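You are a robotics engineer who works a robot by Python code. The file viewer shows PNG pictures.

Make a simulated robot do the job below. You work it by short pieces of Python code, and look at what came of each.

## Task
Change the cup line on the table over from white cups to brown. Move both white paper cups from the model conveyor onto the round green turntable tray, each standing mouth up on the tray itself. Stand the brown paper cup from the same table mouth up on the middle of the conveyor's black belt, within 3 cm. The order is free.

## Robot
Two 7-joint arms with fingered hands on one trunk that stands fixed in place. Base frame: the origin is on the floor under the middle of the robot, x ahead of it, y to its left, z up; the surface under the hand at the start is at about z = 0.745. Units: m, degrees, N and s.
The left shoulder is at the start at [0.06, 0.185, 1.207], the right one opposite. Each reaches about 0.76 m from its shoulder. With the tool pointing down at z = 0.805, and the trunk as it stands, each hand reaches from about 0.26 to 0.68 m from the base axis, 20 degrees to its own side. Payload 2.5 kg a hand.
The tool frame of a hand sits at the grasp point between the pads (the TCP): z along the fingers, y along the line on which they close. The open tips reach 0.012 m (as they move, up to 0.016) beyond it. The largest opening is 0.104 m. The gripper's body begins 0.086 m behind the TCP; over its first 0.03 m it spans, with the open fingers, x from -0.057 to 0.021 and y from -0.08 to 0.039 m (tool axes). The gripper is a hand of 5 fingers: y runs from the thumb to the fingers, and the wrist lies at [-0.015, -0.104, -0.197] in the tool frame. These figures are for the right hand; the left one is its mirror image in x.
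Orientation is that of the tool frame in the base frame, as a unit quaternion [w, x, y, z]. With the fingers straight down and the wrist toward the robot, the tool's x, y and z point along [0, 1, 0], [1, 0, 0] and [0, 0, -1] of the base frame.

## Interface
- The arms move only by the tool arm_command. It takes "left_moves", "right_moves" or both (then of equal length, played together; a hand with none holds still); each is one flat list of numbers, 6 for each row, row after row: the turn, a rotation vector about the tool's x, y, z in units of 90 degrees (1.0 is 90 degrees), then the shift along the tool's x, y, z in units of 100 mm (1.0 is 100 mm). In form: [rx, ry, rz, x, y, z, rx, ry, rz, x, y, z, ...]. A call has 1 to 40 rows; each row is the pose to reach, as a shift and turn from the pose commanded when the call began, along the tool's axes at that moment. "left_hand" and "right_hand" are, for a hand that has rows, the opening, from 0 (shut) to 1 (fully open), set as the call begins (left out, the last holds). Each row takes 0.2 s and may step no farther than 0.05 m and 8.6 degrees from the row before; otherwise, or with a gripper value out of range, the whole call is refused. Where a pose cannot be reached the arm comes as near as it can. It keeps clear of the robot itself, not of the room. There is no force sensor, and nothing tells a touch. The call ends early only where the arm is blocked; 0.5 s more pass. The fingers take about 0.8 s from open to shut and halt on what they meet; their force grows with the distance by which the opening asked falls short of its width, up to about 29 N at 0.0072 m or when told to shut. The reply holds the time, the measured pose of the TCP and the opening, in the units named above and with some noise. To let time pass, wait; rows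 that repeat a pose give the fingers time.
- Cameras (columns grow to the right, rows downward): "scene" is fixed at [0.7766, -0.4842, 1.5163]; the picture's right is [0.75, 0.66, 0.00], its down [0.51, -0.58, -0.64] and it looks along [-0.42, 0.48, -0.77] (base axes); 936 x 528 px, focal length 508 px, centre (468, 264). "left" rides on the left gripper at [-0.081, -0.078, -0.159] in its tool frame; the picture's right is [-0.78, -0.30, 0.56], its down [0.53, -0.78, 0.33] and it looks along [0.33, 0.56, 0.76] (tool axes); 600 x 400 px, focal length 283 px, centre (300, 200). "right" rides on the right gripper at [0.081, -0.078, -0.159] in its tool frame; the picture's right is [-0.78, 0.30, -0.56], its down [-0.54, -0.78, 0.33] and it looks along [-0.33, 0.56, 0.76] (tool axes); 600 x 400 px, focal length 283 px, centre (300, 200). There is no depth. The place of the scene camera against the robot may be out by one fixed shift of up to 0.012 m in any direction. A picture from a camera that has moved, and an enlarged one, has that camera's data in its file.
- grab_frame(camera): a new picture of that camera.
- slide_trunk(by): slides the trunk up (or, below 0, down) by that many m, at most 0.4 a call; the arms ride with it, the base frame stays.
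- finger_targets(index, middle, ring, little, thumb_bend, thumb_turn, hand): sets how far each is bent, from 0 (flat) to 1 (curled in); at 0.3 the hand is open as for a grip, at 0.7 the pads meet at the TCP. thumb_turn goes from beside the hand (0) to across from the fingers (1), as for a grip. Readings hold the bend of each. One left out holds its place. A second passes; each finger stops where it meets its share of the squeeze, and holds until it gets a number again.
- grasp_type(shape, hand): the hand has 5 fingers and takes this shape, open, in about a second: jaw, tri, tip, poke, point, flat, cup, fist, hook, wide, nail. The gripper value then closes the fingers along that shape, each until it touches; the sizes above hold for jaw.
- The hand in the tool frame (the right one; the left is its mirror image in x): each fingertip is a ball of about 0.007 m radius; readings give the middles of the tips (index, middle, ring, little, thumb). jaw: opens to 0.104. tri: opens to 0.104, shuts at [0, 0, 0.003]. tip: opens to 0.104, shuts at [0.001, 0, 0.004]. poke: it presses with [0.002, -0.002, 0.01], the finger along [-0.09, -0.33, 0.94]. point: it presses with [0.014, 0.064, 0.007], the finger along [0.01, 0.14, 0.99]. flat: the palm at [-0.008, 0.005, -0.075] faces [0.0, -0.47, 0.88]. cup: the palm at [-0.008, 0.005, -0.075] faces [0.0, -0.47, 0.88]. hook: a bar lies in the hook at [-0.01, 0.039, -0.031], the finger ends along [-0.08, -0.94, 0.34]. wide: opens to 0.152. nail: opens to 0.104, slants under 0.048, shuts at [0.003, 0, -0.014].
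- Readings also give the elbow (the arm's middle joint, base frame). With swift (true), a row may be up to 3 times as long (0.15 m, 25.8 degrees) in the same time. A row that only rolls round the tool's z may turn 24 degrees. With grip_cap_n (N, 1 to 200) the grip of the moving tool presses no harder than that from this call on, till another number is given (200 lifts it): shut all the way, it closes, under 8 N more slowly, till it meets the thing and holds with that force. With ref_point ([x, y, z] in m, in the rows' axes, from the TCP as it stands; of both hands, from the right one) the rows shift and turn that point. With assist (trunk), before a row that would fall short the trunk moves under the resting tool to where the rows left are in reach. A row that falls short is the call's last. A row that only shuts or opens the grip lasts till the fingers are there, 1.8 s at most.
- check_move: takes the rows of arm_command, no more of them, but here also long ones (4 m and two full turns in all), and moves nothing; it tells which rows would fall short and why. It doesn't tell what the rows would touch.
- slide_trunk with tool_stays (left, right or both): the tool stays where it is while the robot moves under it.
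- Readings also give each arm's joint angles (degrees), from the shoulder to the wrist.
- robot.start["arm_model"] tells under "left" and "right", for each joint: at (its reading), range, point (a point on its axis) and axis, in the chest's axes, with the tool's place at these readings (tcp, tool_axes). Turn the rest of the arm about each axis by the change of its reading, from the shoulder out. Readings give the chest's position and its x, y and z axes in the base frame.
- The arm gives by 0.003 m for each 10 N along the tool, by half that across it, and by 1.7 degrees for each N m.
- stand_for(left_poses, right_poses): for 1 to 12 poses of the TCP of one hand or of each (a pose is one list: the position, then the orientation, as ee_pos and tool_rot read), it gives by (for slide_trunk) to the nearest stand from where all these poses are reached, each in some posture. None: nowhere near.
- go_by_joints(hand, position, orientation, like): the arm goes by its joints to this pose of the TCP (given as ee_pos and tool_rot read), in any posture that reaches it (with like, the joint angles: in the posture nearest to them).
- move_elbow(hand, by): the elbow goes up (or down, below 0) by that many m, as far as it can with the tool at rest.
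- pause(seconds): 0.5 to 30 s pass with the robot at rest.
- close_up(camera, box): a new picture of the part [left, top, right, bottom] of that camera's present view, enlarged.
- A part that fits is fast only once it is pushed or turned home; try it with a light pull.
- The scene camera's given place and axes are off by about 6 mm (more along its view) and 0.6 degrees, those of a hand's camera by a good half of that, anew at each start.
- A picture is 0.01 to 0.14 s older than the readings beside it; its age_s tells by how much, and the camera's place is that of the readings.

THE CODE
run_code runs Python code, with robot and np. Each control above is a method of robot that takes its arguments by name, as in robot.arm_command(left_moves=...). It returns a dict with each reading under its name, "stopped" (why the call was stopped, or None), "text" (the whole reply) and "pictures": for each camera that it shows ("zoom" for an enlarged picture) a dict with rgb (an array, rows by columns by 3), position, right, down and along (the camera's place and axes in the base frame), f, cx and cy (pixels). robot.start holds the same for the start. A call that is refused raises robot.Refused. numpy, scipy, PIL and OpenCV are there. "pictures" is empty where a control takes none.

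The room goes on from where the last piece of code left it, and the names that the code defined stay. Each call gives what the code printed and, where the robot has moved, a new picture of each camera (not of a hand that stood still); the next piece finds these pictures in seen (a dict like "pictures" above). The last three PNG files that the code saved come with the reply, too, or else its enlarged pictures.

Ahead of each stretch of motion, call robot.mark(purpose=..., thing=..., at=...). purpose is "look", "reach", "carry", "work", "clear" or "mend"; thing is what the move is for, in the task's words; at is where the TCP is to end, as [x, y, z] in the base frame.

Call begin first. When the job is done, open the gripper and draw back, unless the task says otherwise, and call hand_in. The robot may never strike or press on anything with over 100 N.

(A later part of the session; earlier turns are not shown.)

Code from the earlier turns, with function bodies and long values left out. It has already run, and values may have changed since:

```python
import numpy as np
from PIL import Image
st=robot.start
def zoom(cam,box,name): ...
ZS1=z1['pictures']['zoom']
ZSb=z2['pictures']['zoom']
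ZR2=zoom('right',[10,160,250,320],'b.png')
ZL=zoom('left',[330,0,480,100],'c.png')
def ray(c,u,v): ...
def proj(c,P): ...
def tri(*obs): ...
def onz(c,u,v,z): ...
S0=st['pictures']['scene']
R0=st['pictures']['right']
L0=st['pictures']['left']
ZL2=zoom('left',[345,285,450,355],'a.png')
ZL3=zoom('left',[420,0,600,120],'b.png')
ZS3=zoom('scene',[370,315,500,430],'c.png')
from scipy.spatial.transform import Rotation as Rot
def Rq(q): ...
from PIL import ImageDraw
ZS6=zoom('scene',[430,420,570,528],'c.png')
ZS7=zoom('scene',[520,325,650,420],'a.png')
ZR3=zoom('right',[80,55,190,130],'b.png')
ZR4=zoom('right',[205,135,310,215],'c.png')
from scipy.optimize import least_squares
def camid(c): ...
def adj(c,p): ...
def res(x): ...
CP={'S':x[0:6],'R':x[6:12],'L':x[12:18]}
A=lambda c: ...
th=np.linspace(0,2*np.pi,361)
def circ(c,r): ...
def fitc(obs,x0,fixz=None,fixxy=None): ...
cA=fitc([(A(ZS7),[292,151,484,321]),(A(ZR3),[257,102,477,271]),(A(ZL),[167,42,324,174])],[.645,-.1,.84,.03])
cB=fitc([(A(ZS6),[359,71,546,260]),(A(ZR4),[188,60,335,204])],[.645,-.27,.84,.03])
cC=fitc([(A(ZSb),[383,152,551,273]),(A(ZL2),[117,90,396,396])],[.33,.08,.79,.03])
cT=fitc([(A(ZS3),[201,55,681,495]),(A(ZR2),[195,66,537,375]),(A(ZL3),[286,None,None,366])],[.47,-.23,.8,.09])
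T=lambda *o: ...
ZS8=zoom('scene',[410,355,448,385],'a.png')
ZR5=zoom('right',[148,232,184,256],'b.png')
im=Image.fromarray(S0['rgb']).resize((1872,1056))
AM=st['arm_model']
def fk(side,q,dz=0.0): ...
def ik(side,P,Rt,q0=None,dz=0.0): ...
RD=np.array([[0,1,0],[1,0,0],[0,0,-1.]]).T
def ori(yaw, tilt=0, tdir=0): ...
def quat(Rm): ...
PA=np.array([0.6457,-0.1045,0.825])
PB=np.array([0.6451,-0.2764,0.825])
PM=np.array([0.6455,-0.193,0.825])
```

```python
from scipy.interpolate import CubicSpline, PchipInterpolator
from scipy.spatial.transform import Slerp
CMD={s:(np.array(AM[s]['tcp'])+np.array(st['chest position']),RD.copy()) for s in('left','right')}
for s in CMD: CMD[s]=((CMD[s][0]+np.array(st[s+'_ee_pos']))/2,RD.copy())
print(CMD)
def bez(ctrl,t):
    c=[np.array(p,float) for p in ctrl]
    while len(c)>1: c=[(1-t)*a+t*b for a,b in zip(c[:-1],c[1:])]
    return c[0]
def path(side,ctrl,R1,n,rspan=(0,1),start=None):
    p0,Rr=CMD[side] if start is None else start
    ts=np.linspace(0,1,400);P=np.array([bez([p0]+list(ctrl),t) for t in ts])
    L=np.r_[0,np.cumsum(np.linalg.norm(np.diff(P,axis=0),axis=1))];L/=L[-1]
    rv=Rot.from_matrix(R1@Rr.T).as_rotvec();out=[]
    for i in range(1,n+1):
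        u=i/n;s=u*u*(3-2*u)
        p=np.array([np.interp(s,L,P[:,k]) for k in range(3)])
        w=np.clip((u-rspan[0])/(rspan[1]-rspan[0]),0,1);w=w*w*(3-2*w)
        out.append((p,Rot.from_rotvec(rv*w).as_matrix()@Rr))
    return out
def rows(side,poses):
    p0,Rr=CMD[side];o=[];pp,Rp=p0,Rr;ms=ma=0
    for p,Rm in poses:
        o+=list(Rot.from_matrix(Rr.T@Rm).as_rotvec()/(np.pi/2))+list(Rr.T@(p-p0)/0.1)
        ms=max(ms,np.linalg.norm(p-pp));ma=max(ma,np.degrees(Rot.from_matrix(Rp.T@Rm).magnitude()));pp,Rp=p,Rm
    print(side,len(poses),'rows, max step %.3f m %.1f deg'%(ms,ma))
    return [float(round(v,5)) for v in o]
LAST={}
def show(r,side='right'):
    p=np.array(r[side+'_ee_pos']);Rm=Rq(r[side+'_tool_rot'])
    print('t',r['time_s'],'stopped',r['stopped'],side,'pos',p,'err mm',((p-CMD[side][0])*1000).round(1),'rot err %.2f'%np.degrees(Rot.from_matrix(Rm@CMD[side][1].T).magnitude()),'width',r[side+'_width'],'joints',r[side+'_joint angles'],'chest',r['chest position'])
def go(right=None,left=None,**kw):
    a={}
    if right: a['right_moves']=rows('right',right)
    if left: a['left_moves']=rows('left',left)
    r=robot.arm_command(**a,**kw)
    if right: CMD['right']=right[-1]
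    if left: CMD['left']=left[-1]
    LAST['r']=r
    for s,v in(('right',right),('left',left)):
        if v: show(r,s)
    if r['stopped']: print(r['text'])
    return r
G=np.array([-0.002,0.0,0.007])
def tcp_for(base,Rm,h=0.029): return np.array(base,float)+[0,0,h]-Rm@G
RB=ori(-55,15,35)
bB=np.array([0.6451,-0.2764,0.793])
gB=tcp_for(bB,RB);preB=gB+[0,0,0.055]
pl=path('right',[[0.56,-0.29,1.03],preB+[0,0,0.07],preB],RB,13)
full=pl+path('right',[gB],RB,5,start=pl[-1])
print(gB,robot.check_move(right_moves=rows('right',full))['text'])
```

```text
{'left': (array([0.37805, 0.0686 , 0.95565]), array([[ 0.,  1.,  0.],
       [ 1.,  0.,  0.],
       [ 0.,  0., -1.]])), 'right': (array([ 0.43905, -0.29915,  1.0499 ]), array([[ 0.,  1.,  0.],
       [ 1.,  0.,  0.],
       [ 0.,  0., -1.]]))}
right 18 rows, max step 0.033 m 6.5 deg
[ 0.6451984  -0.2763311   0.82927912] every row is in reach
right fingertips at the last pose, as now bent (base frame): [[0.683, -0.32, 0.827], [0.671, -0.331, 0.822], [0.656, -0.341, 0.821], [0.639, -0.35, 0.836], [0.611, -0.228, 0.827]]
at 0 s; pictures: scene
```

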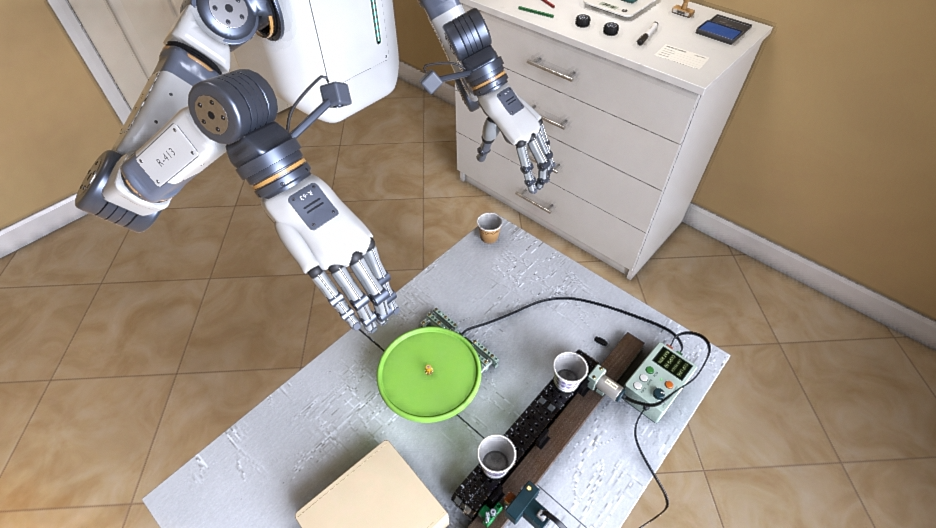

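```python
robot.mark(purpose='reach',thing='white paper cup by the sensor',at=gB.round(4).tolist())
r=robot.grasp_type(shape='tri',hand='right');print(r['right_fingertips'],r['right_bend'])
r=go(right=pl,right_hand=0.70,grip_cap_n=4)
print(r['right_fingertips'],r['right_bend'])
```

```text
[[0.0088, 0.0585, 0.0024], [-0.0088, 0.0592, 0.0045], [-0.0247, -0.0074, -0.0502], [-0.0374, -0.0078, -0.0562], [0.0008, -0.059, 0.0018]] [0.31, 0.3, 0.92, 0.92, 0.3, 0.97]
right 13 rows, max step 0.033 m 6.5 deg
t 3.9 stopped None right pos [ 0.6454 -0.2766  0.8839] err mm [ 0.2 -0.3 -0.4] rot err 0.07 width 0.0735 joints [51.0, 18.1, -27.5, 52.6, 3.4, -69.2, 73.1] chest [0.0003, 0.0011, 1.2074]
[[0.0093, 0.0429, 0.0039], [-0.0092, 0.0437, 0.0041], [-0.025, -0.0069, -0.0554], [-0.0375, -0.0081, -0.0627], [0.0, -0.0435, 0.0029]] [0.42, 0.42, 0.95, 0.96, 0.41, 0.99]
at 4 s; pictures: scene, right
```

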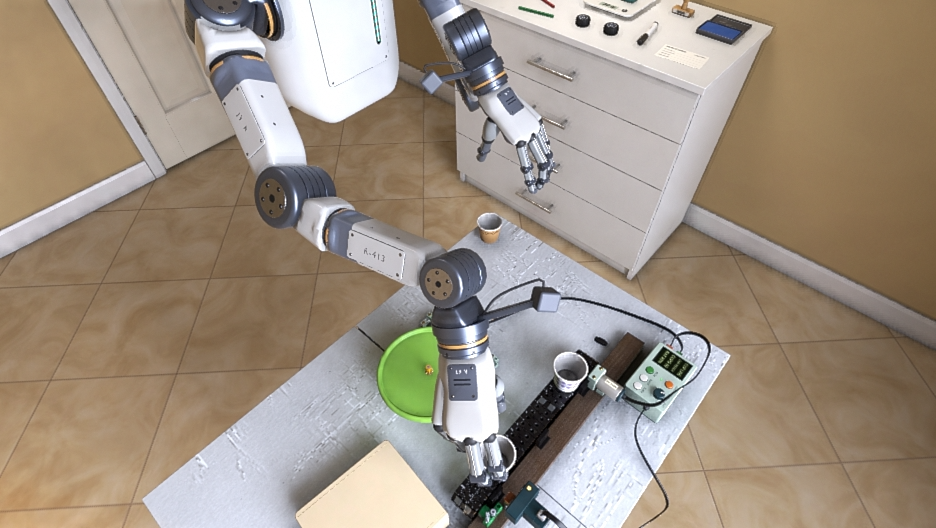

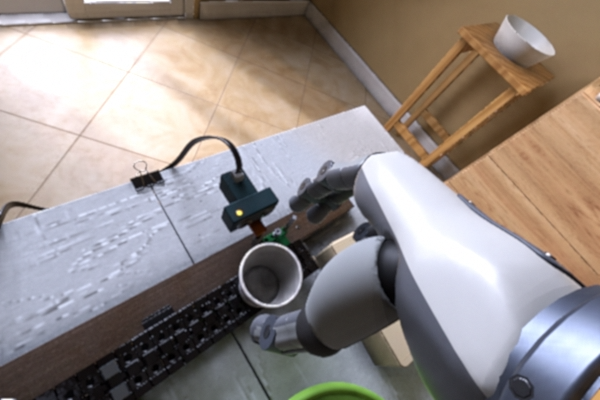

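```python
def AH(c,side='right'):
    k={'right':'R','left':'L'}[side];b={'R':R0,'L':L0}[k]
    M0=np.c_[b['right'],b['down'],b['along']];M=np.c_[c['right'],c['down'],c['along']];Q=M@M0.T
    return adj(c,np.r_[Q@CP[k][:3],Q@CP[k][3:]])
def cupdraw(Z,c,bases,name,extra=None):
    im=Image.fromarray(Z['rgb']);d=ImageDraw.Draw(im)
    for b in bases:
        for dz,r in((0,0.018),(0.045,0.0256)):
            for u,v in proj(c,circ(np.array(b)+[0,0,dz],r))[::6]: d.ellipse([u-1,v-1,u+1,v+1],fill='red')
    if extra is not None:
        for u,v in proj(c,np.array(extra)): d.ellipse([u-3,v-3,u+3,v+3],fill='cyan')
    im.save(name)
def tipsw(r,side='right'): return np.array(r[side+'_ee_pos'])+np.array(r[side+'_fingertips'])@Rq(r[side+'_tool_rot']).T
Z=zoom('right',[170,170,410,360],'a.png');cupdraw(Z,AH(Z),[bB],'a.png',tipsw(r))
Z2=zoom('scene',[430,400,570,528],'b.png');cupdraw(Z2,A(Z2),[bB],'b.png',tipsw(r))
```

```text
at 4 s; pictures: a.png, b.png
```

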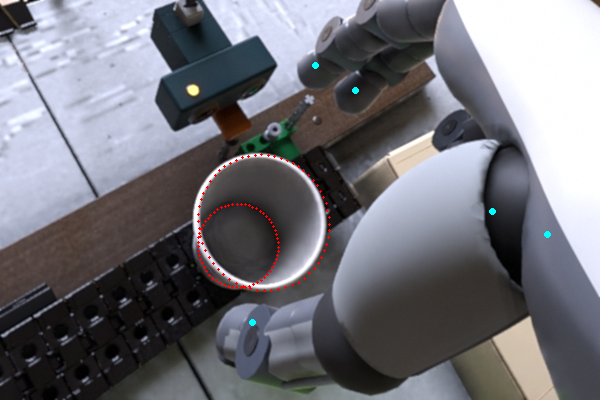

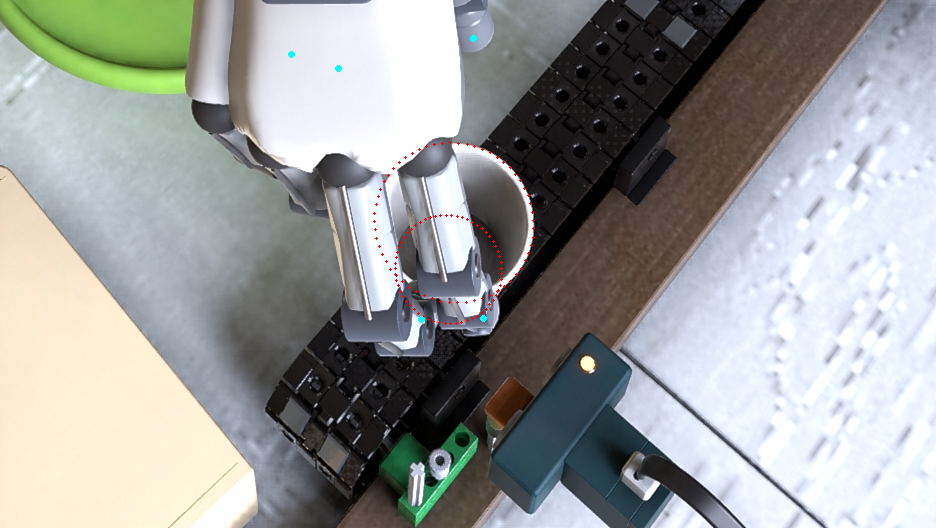

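```python
G=np.array([0.0,0.0005,0.004])
gB=tcp_for(bB+[0.0003,0.0005,0],RB,0.031);print(gB)
r=go(right=path('right',[gB],RB,5))
r=go(right=[CMD['right']],right_hand=0.0,grip_cap_n=4)
print(r['right_fingertips'],r['right_bend'])
Z=zoom('right',[200,140,400,300],'a.png');cupdraw(Z,AH(Z),[bB],'a.png',tipsw(r))
Z2=zoom('scene',[430,400,570,528],'b.png');cupdraw(Z2,A(Z2),[bB],'b.png',tipsw(r))
```

```text
[ 0.64426516 -0.27608423  0.8278637 ]
right 5 rows, max step 0.017 m 0.0 deg
t 5.5 stopped None right pos [ 0.6444 -0.2765  0.8262] err mm [ 0.1 -0.4 -1.7] rot err 0.30 width 0.0735 joints [50.0, 15.0, -28.3, 40.9, 0.6, -58.0, 75.8] chest [0.0003, 0.0011, 1.2074]
right 1 rows, max step 0.000 m 0.0 deg
t 7.6 stopped None right pos [ 0.6443 -0.2763  0.8264] err mm [ 0.  -0.2 -1.5] rot err 0.20 width 0.0385 joints [49.9, 15.1, -28.3, 41.2, 0.6, -58.1, 75.9] chest [0.0003, 0.0011, 1.2074]
[[0.0088, 0.0234, 0.0037], [-0.0092, 0.0235, 0.0029], [-0.0253, -0.0069, -0.0591], [-0.0374, -0.0078, -0.0647], [0.0003, -0.0295, 0.0028]] [0.57, 0.58, 0.98, 0.99, 0.54, 1.0]
at 8 s; pictures: scene, right, a.png, b.png
```

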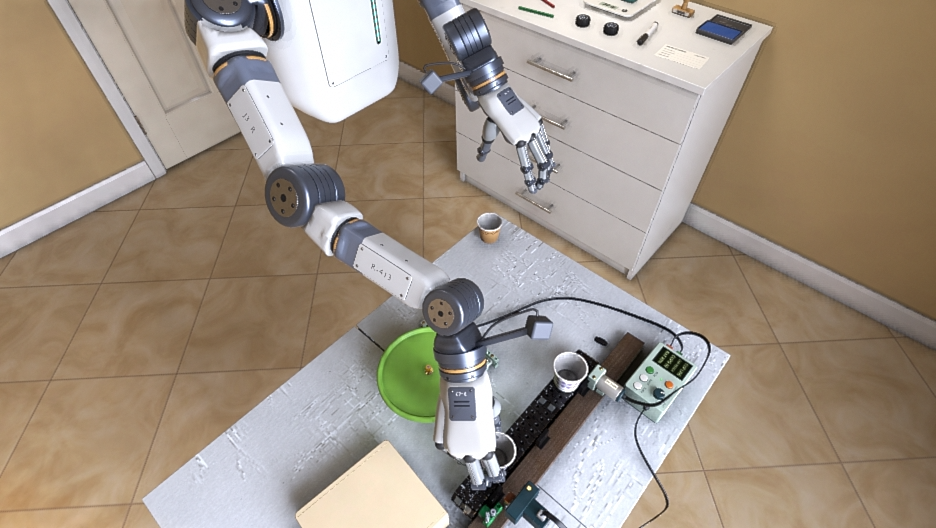

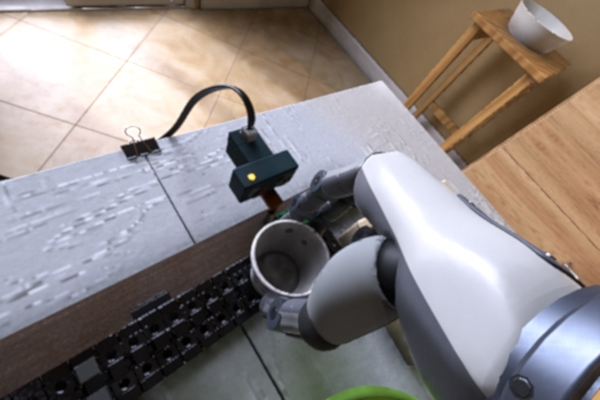

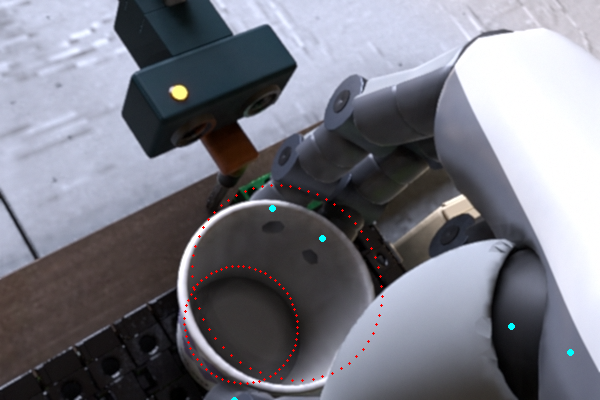

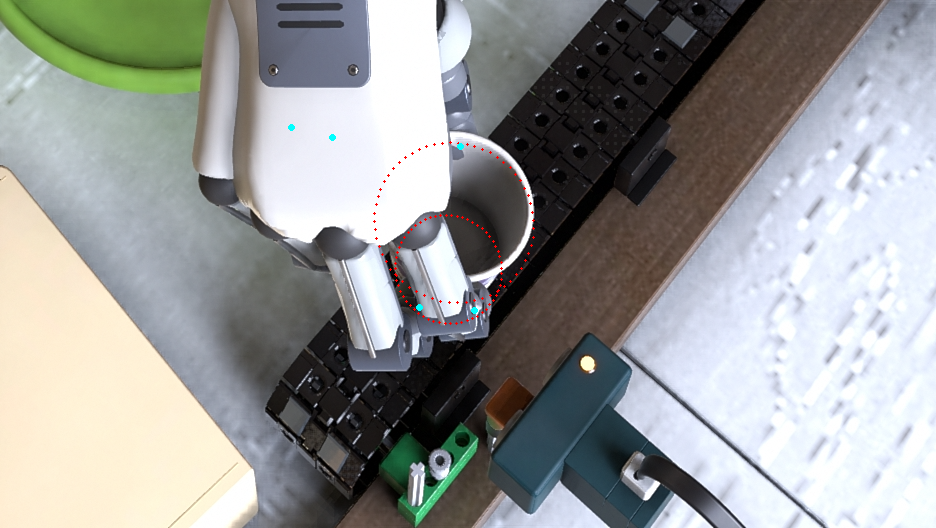

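```python
def Rz(a): return Rot.from_euler('z',a,degrees=True).as_matrix()
pg=np.array(r['right_ee_pos']);Rg=Rq(r['right_tool_rot'])
baseB_now=bB+RB[:,1]*-0.004
offB=RB.T@(baseB_now-pg)   # cup base in tool frame
RT1=Rz(25)@RB
T1=np.array([0.478,-0.277,0.8005])
pT1=T1-RT1@offB;print(offB,pT1)
robot.mark(purpose='carry',thing='white paper cup by the sensor',at=pT1.round(4).tolist())
p0=CMD['right'][0]
pl=path('right',[p0+[0,0,0.075],pT1+[0,0,0.095],pT1+[0,0,0.018]],RT1,13,rspan=(0.2,0.9))
r=go(right=pl)
print(r['right_fingertips'])
bnow=np.array(r['right_ee_pos'])+Rq(r['right_tool_rot'])@offB;print(bnow)
Z=zoom('right',[140,130,400,400],'a.png');cupdraw(Z,AH(Z),[bnow],'a.png',tipsw(r))
Z2=zoom('scene',[360,320,500,435],'b.png');cupdraw(Z2,A(Z2),[bnow],'b.png',tipsw(r))
```

```text
[-0.00806697 -0.00345922  0.03241669] [ 0.48069679 -0.27924746  0.8339    ]
right 13 rows, max step 0.026 m 4.1 deg
t 10.5 stopped None right pos [ 0.4803 -0.2795  0.8508] err mm [-0.4 -0.3 -1.1] rot err 0.24 width 0.0349 joints [9.9, 45.4, -17.9, 104.6, 23.5, -64.7, 61.9] chest [0.0003, 0.0011, 1.2071]
[[0.008, 0.0222, 0.0039], [-0.0089, 0.0218, 0.0025], [-0.0246, -0.0065, -0.0623], [-0.0362, -0.0071, -0.0682], [0.0, -0.0277, 0.0031]]
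[ 0.47760354 -0.27712415  0.81740886]
at 11 s; pictures: scene, right, a.png, b.png
```

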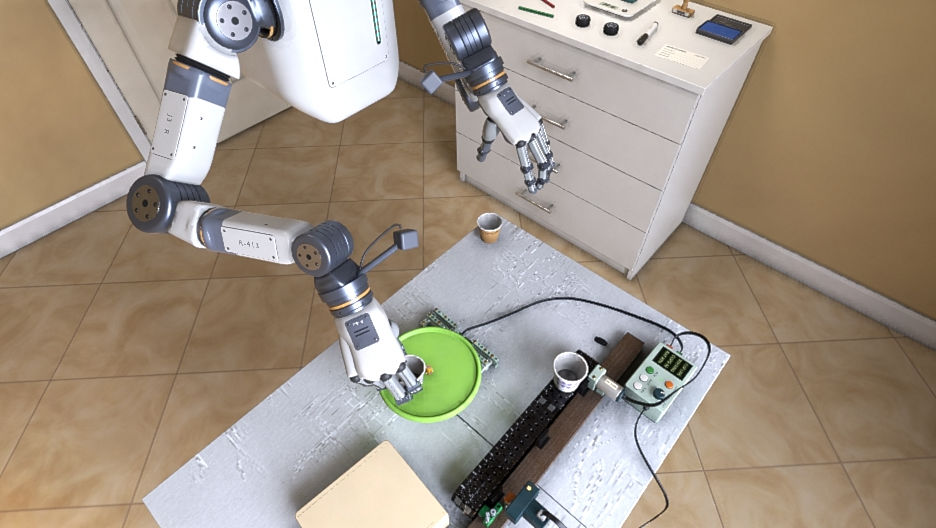

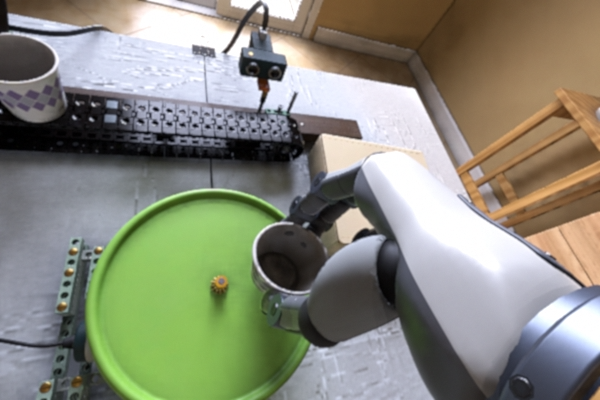

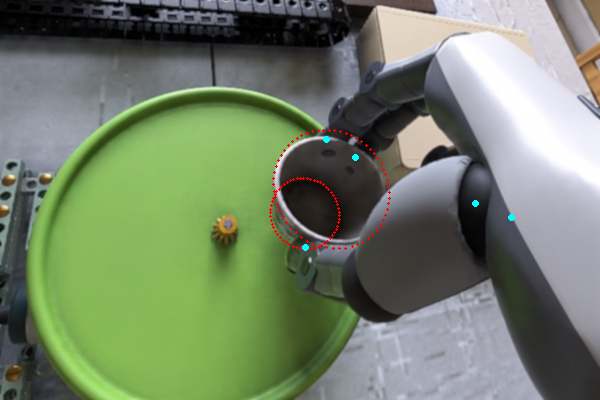

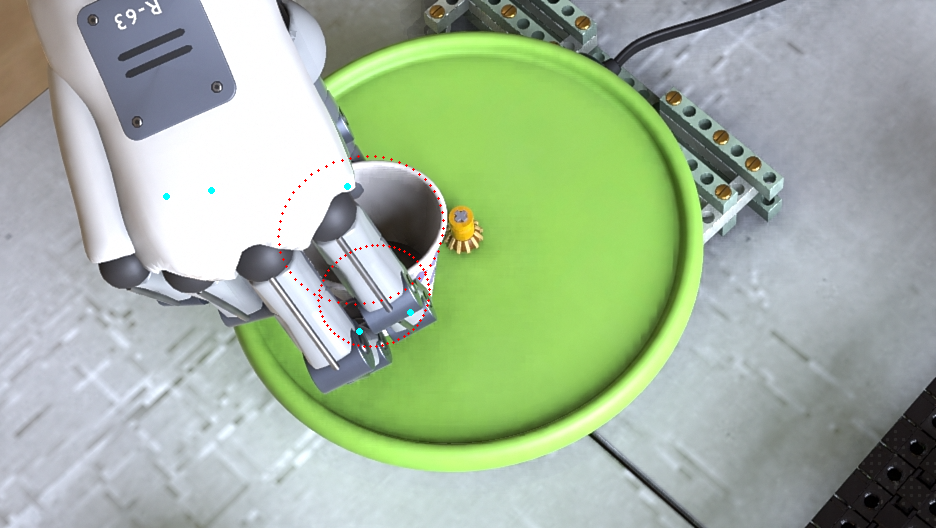

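```python
Z=zoom('right',[225,195,360,325],'a.png')
Z2=zoom('scene',[385,345,445,410],'b.png')
Z3=zoom('right',[195,268,243,300],'c.png')
print(r['text'])
```

```text
time_s: 10.5
left_ee_pos: [0.3781, 0.0682, 0.9552]
left_tool_rot: [0.0, 0.707, 0.707, 0.0]
left_width: 0.1037
left_shape: jaw
left_bend: [0.3, 0.3, 0.3, 0.3, 0.3, 0.97]
left_fingertips: [[-0.0066, 0.0572, 0.0029], [0.0108, 0.0592, 0.0039], [0.028, 0.0593, 0.0], [0.043, 0.0567, -0.0191], [-0.0004, -0.0591, 0.0017]]
left_joint angles: [20.8, 11.8, -34.9, 134.4, 0.0, -114.5, 36.6]
left_elbow: [0.1694, 0.2291, 0.9626]
right_ee_pos: [0.4803, -0.2795, 0.8508]
right_tool_rot: [-0.067, 0.858, 0.496, 0.114]
right_width: 0.0349
right_shape: tri
right_bend: [0.58, 0.59, 1.0, 1.0, 0.55, 1.0]
right_fingertips: [[0.008, 0.0222, 0.0039], [-0.0089, 0.0218, 0.0025], [-0.0246, -0.0065, -0.0623], [-0.0362, -0.0071, -0.0682], [0.0, -0.0277, 0.0031]]
right_joint angles: [9.9, 45.4, -17.9, 104.6, 23.5, -64.7, 61.9]
right_elbow: [0.1106, -0.3735, 1.0208]
right joints allow a turn about the tool's z of: [140.0, -40.0]
trunk travel left (down, up): [-0.602, 0.338]
chest position: [0.0003, 0.0011, 1.2071]
chest axes: [[1.0, 0.0, 0.0], [0.0, 1.0, 0.0], [0.0, 0.0, 1.0]]
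at 11 s; pictures: a.png, b.png, c.png
```

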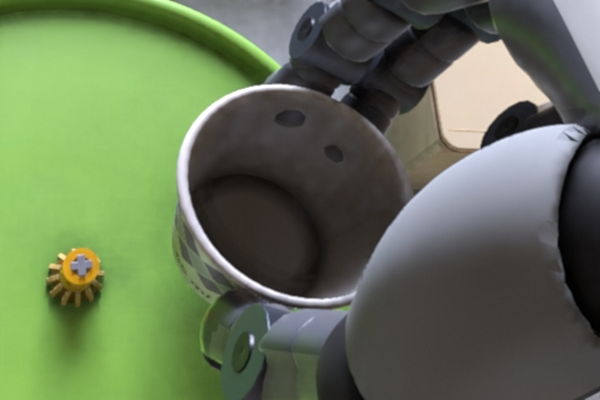

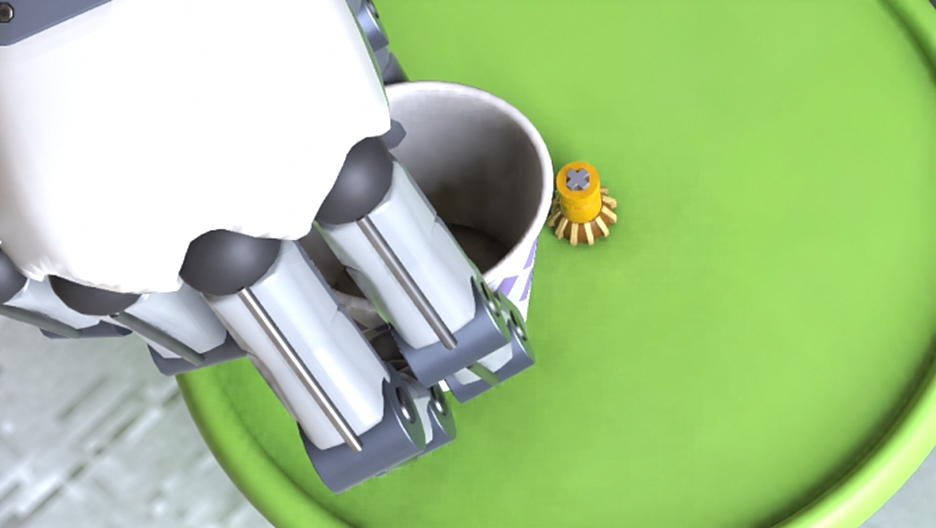

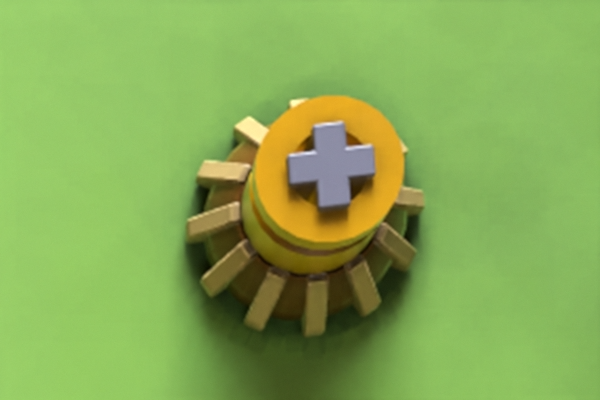

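```python
print(tri((AH(Z3),331,165),(A(ZS8),460,217)),tri((AH(Z3),305,217),(A(ZS8),468,289)))
r=go(right=path('right',[pT1+[0,0,0.0012]],RT1,4),grip_cap_n=2)
print(r['right_fingertips'])
Z=zoom('right',[225,195,360,325],'a.png')
Z2=zoom('scene',[385,345,445,410],'b.png')
```

```text
(array([ 0.4774, -0.238 ,  0.8162]), [0.001, 0.001]) (array([ 0.4775, -0.2381,  0.8021]), [0.0009, 0.0009])
right 4 rows, max step 0.006 m 0.0 deg
t 11.7 stopped None right pos [ 0.4804 -0.2792  0.8345] err mm [-0.3  0.  -0.6] rot err 0.24 width 0.0345 joints [9.2, 44.1, -18.6, 102.2, 21.9, -62.0, 61.7] chest [0.0002, 0.0011, 1.2071]
[[0.0088, 0.0235, 0.0045], [-0.0089, 0.0219, 0.0045], [-0.0253, -0.0062, -0.0601], [-0.0362, -0.0081, -0.0662], [0.0003, -0.0292, 0.0039]]
at 12 s; pictures: scene, right, a.png, b.png
```

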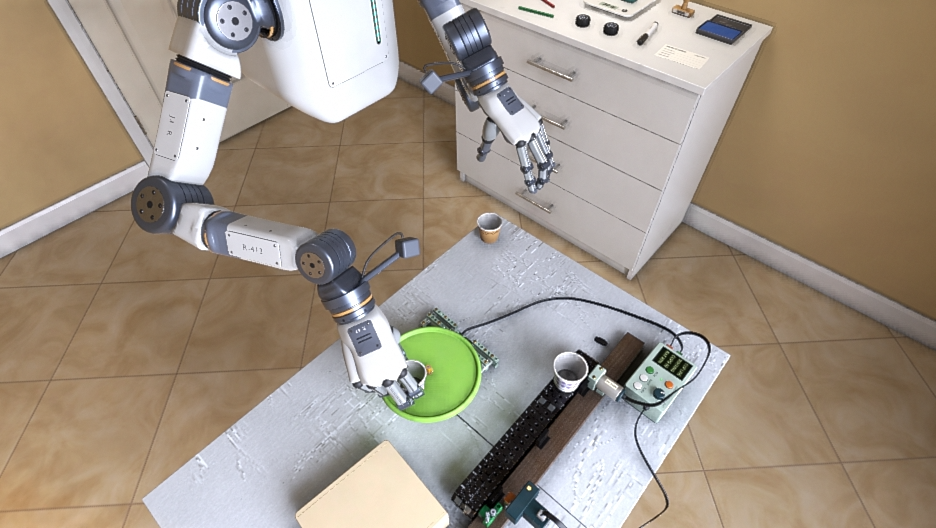

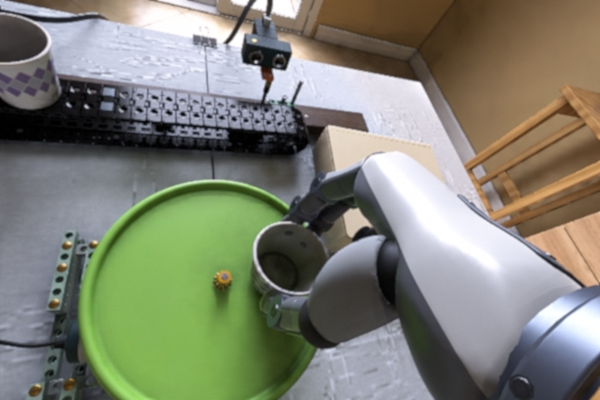

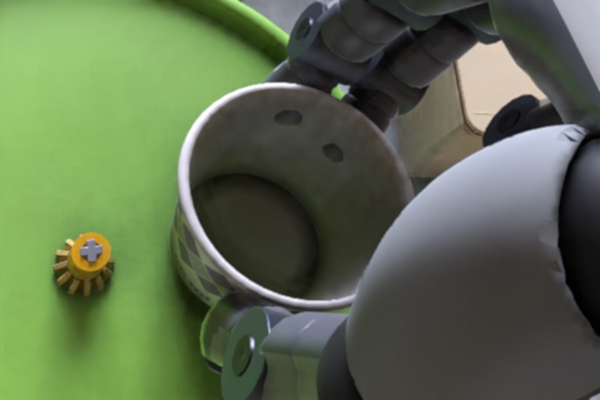

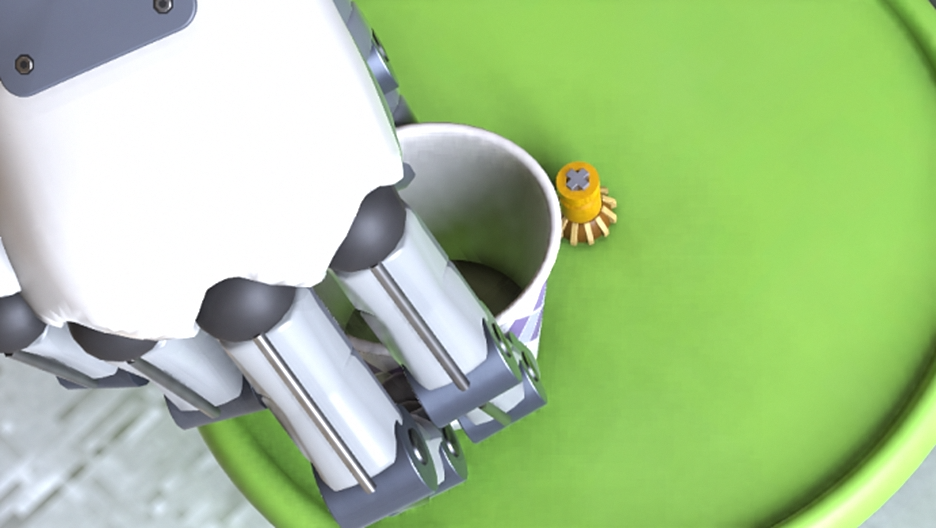

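```python
robot.mark(purpose='clear',thing='white paper cup on the tray',at=(CMD['right'][0]+[0,0,0.05]).round(4).tolist())
r=go(right=[CMD['right']],right_hand=0.70)
Z=zoom('right',[225,195,360,325],'a.png')
RA=ori(0)
bA=np.array([0.6457,-0.1045,0.793])
G=np.array([0.0,-0.001,0.004])
gA=tcp_for(bA,RA,0.031);preA=gA+[0,0,0.05]
p0=CMD['right'][0]
pl=path('right',[p0+[0,0,0.09],p0+[0.02,0.02,0.11],preA+[-0.02,-0.02,0.05],preA],RA,14,rspan=(0.25,0.95))
print(robot.check_move(right_moves=rows('right',pl+path('right',[gA],RA,5,start=pl[-1])))['text'])
print(np.array([p for p,_ in pl]).round(3))
```

```text
right 1 rows, max step 0.000 m 0.0 deg
t 13.0 stopped None right pos [ 0.4803 -0.2793  0.8342] err mm [-0.4 -0.1 -0.9] rot err 0.16 width 0.0745 joints [9.2, 44.1, -18.6, 102.2, 21.9, -62.1, 61.7] chest [0.0003, 0.0011, 1.2071]
right 19 rows, max step 0.033 m 5.1 deg
every row is in reach
right fingertips at the last pose, as now bent (base frame): [[0.689, -0.096, 0.823], [0.689, -0.113, 0.823], [0.639, -0.13, 0.882], [0.638, -0.141, 0.889], [0.602, -0.105, 0.824]]
[[ 0.481 -0.279  0.84 ]
 [ 0.481 -0.279  0.852]
 [ 0.483 -0.277  0.872]
 [ 0.489 -0.27   0.895]
 [ 0.504 -0.255  0.914]
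 [ 0.525 -0.233  0.923]
 [ 0.548 -0.209  0.925]
 [ 0.57  -0.185  0.923]
 [ 0.592 -0.162  0.918]
 [ 0.611 -0.142  0.91 ]
 [ 0.627 -0.125  0.901]
 [ 0.639 -0.113  0.891]
 [ 0.645 -0.106  0.882]
 [ 0.647 -0.104  0.878]]
at 13 s; pictures: scene, right, a.png
```

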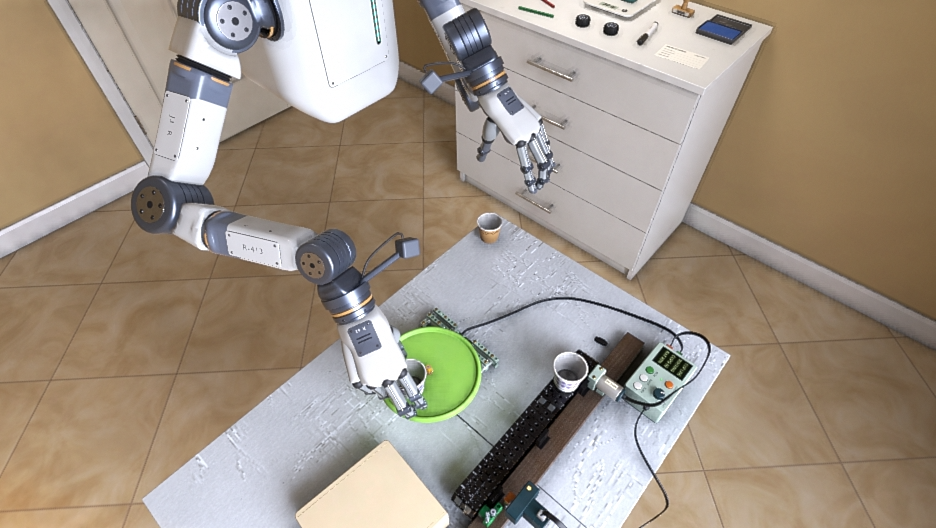

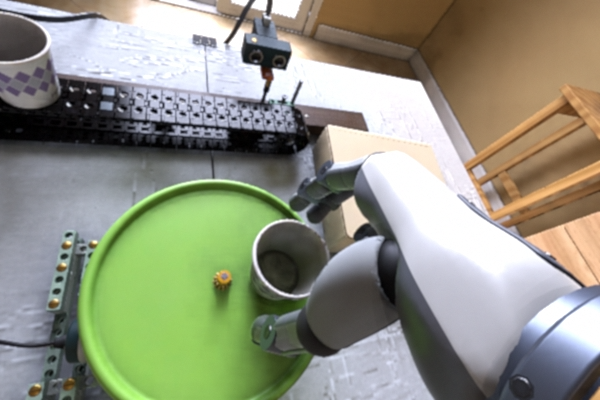

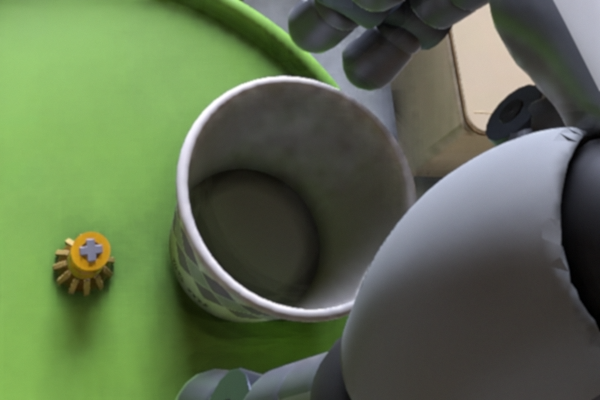

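```python
robot.mark(purpose='reach',thing='second white paper cup on the conveyor',at=gA.round(4).tolist())
r=go(right=pl)
Z=zoom('right',[170,170,410,360],'a.png');cupdraw(Z,AH(Z),[bA],'a.png',tipsw(r))
Z2=zoom('scene',[360,320,500,435],'b.png');cupdraw(Z2,A(Z2),[T1],'b.png')
Z3=zoom('left',[310,0,490,120],'c.png');cupdraw(Z3,AH(Z3,'left'),[bA],'c.png',tipsw(r))
```

```text
right 14 rows, max step 0.033 m 5.1 deg
t 16.3 stopped None right pos [ 0.6445 -0.1037  0.8785] err mm [-2.2  0.8  0.5] rot err 0.20 width 0.0746 joints [58.2, 7.8, -42.6, 45.9, 23.1, -59.3, 27.0] chest [0.0003, 0.0011, 1.2071]
at 16 s; pictures: scene, right, a.png, b.png, c.png
```

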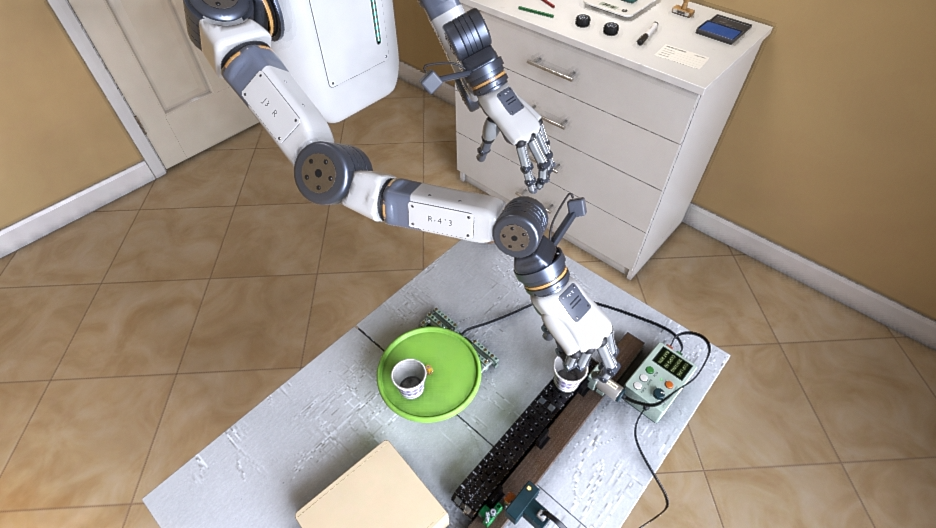

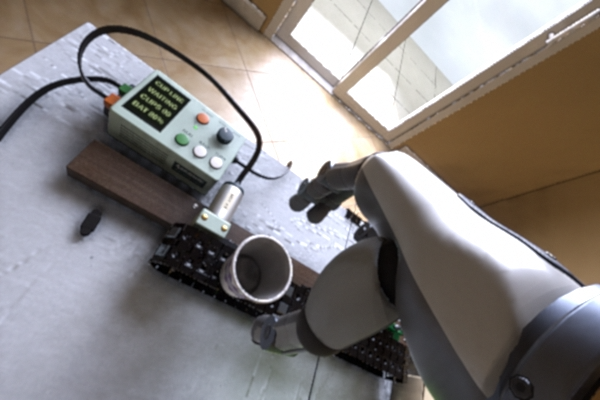

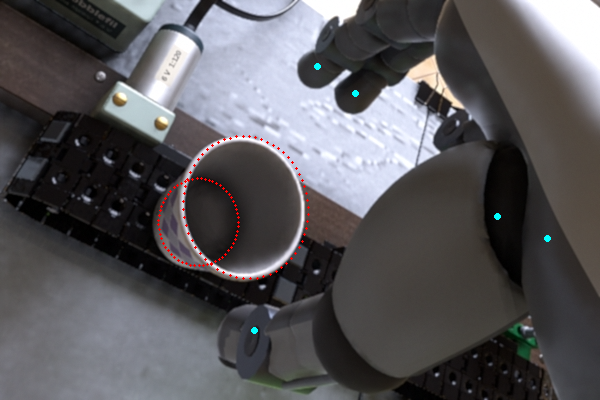

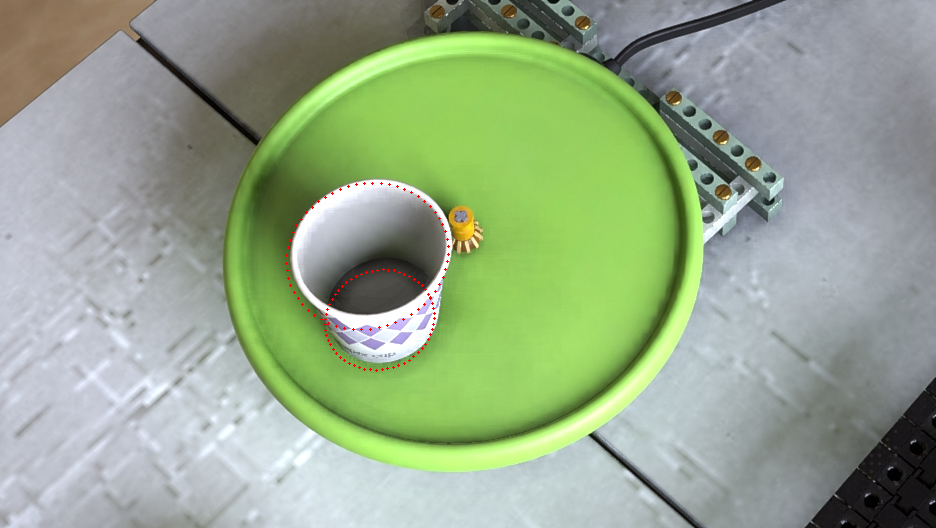

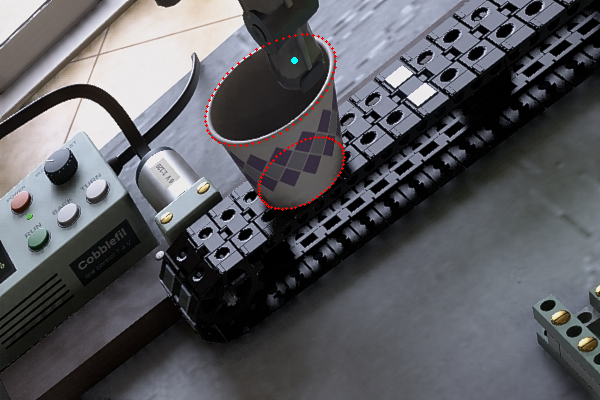

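```python
gA2=gA+[0.0035,-0.0003,0]
r=go(right=path('right',[gA2],RA,5))
r=go(right=[CMD['right']],right_hand=0.0,grip_cap_n=1.5)
print(r['right_fingertips'],r['right_bend'])
Z=zoom('right',[200,170,380,330],'a.png');cupdraw(Z,AH(Z),[bA],'a.png',tipsw(r))
Z2=zoom('scene',[380,345,445,410],'b.png');cupdraw(Z2,A(Z2),[T1+[0,0.002,0]],'b.png')
Z3=zoom('left',[330,0,450,80],'c.png');cupdraw(Z3,AH(Z3,'left'),[bA],'c.png',tipsw(r))
```

```text
right 5 rows, max step 0.015 m 0.0 deg
t 17.7 stopped None right pos [ 0.6494 -0.1059  0.8277] err mm [-0.8 -1.1 -0.3] rot err 0.24 width 0.0746 joints [58.5, 2.9, -42.6, 30.2, 23.0, -46.9, 23.6] chest [0.0003, 0.0011, 1.2071]
right 1 rows, max step 0.000 m 0.0 deg
t 19.6 stopped None right pos [ 0.6494 -0.1062  0.8279] err mm [-0.8 -1.4 -0.1] rot err 0.24 width 0.0389 joints [58.5, 2.9, -42.6, 30.3, 23.0, -46.9, 23.6] chest [0.0003, 0.0011, 1.2071]
[[0.0085, 0.0251, 0.0031], [-0.0083, 0.0225, 0.0041], [-0.0246, -0.007, -0.0564], [-0.0359, -0.0081, -0.0628], [-0.0008, -0.0307, 0.0031]] [0.56, 0.58, 0.96, 0.97, 0.54, 1.0]
at 20 s; pictures: scene, right, a.png, b.png, c.png
```

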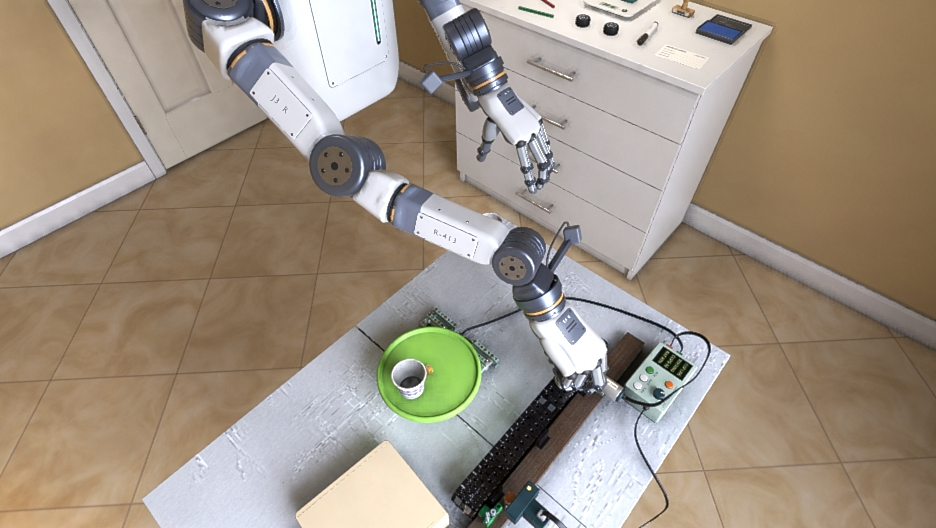

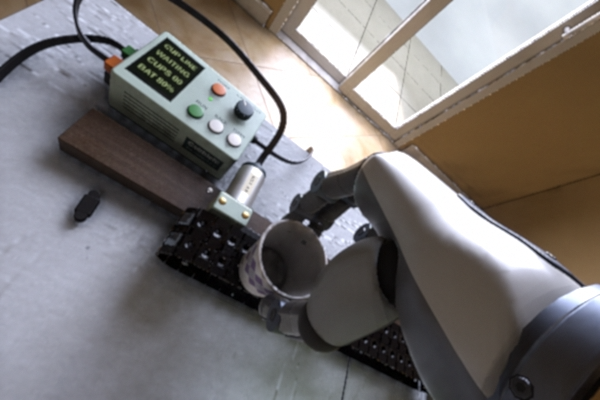

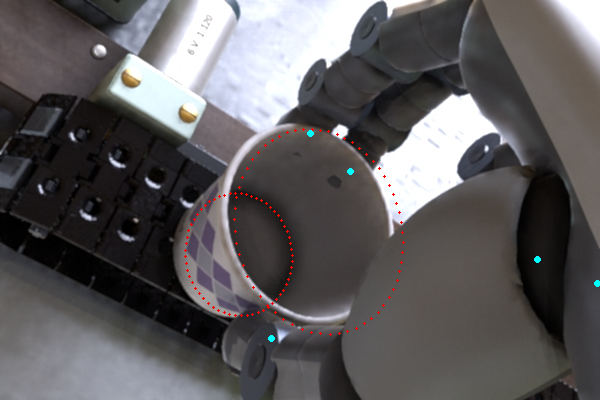

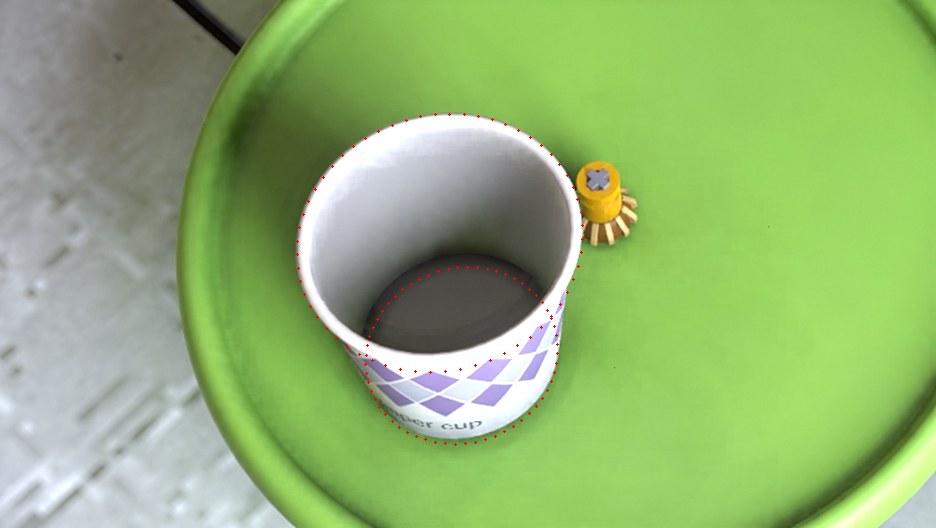

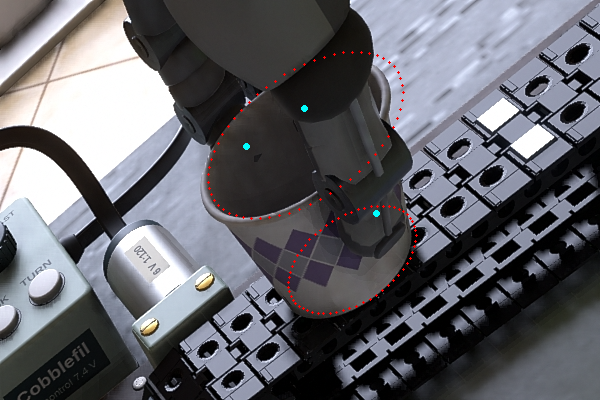

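```python
pg=np.array(r['right_ee_pos'])
offA=RA.T@(np.array([0.6457,-0.103,0.793])-pg)
T2=np.array([0.478,-0.197,0.8012])
RT2=RA
pT2=T2-RT2@offA;print(offA,pT2)
robot.mark(purpose='carry',thing='second white paper cup',at=pT2.round(4).tolist())
p0=CMD['right'][0]
pl=path('right',[p0+[0,0,0.07],pT2+[0,0,0.09],pT2+[0,0,0.012]],RT2,13)
r=go(right=pl)
print(r['right_fingertips'])
bnow=np.array(r['right_ee_pos'])+Rq(r['right_tool_rot'])@offA;print(bnow)
Z=zoom('right',[200,170,380,330],'a.png');cupdraw(Z,AH(Z),[bnow],'a.png',tipsw(r))
Z2=zoom('scene',[360,310,500,425],'b.png');cupdraw(Z2,A(Z2),[bnow],'b.png',tipsw(r))
```

```text
[ 0.0032 -0.0037  0.0349] [ 0.4817 -0.2002  0.8361]
right 13 rows, max step 0.028 m 0.0 deg
t 22.7 stopped None right pos [ 0.4817 -0.1988  0.8476] err mm [ 0.   1.4 -0.5] rot err 0.32 width 0.038 joints [24.2, 42.5, -36.6, 104.2, 25.5, -67.8, 39.4] chest [0.0003, 0.0011, 1.2076]
[[0.0091, 0.0232, 0.004], [-0.0087, 0.0214, 0.0037], [-0.025, -0.0073, -0.0577], [-0.0361, -0.0077, -0.0633], [0.0007, -0.0304, 0.0023]]
[ 0.47798195 -0.19562098  0.8127    ]
at 23 s; pictures: scene, right, a.png, b.png
```

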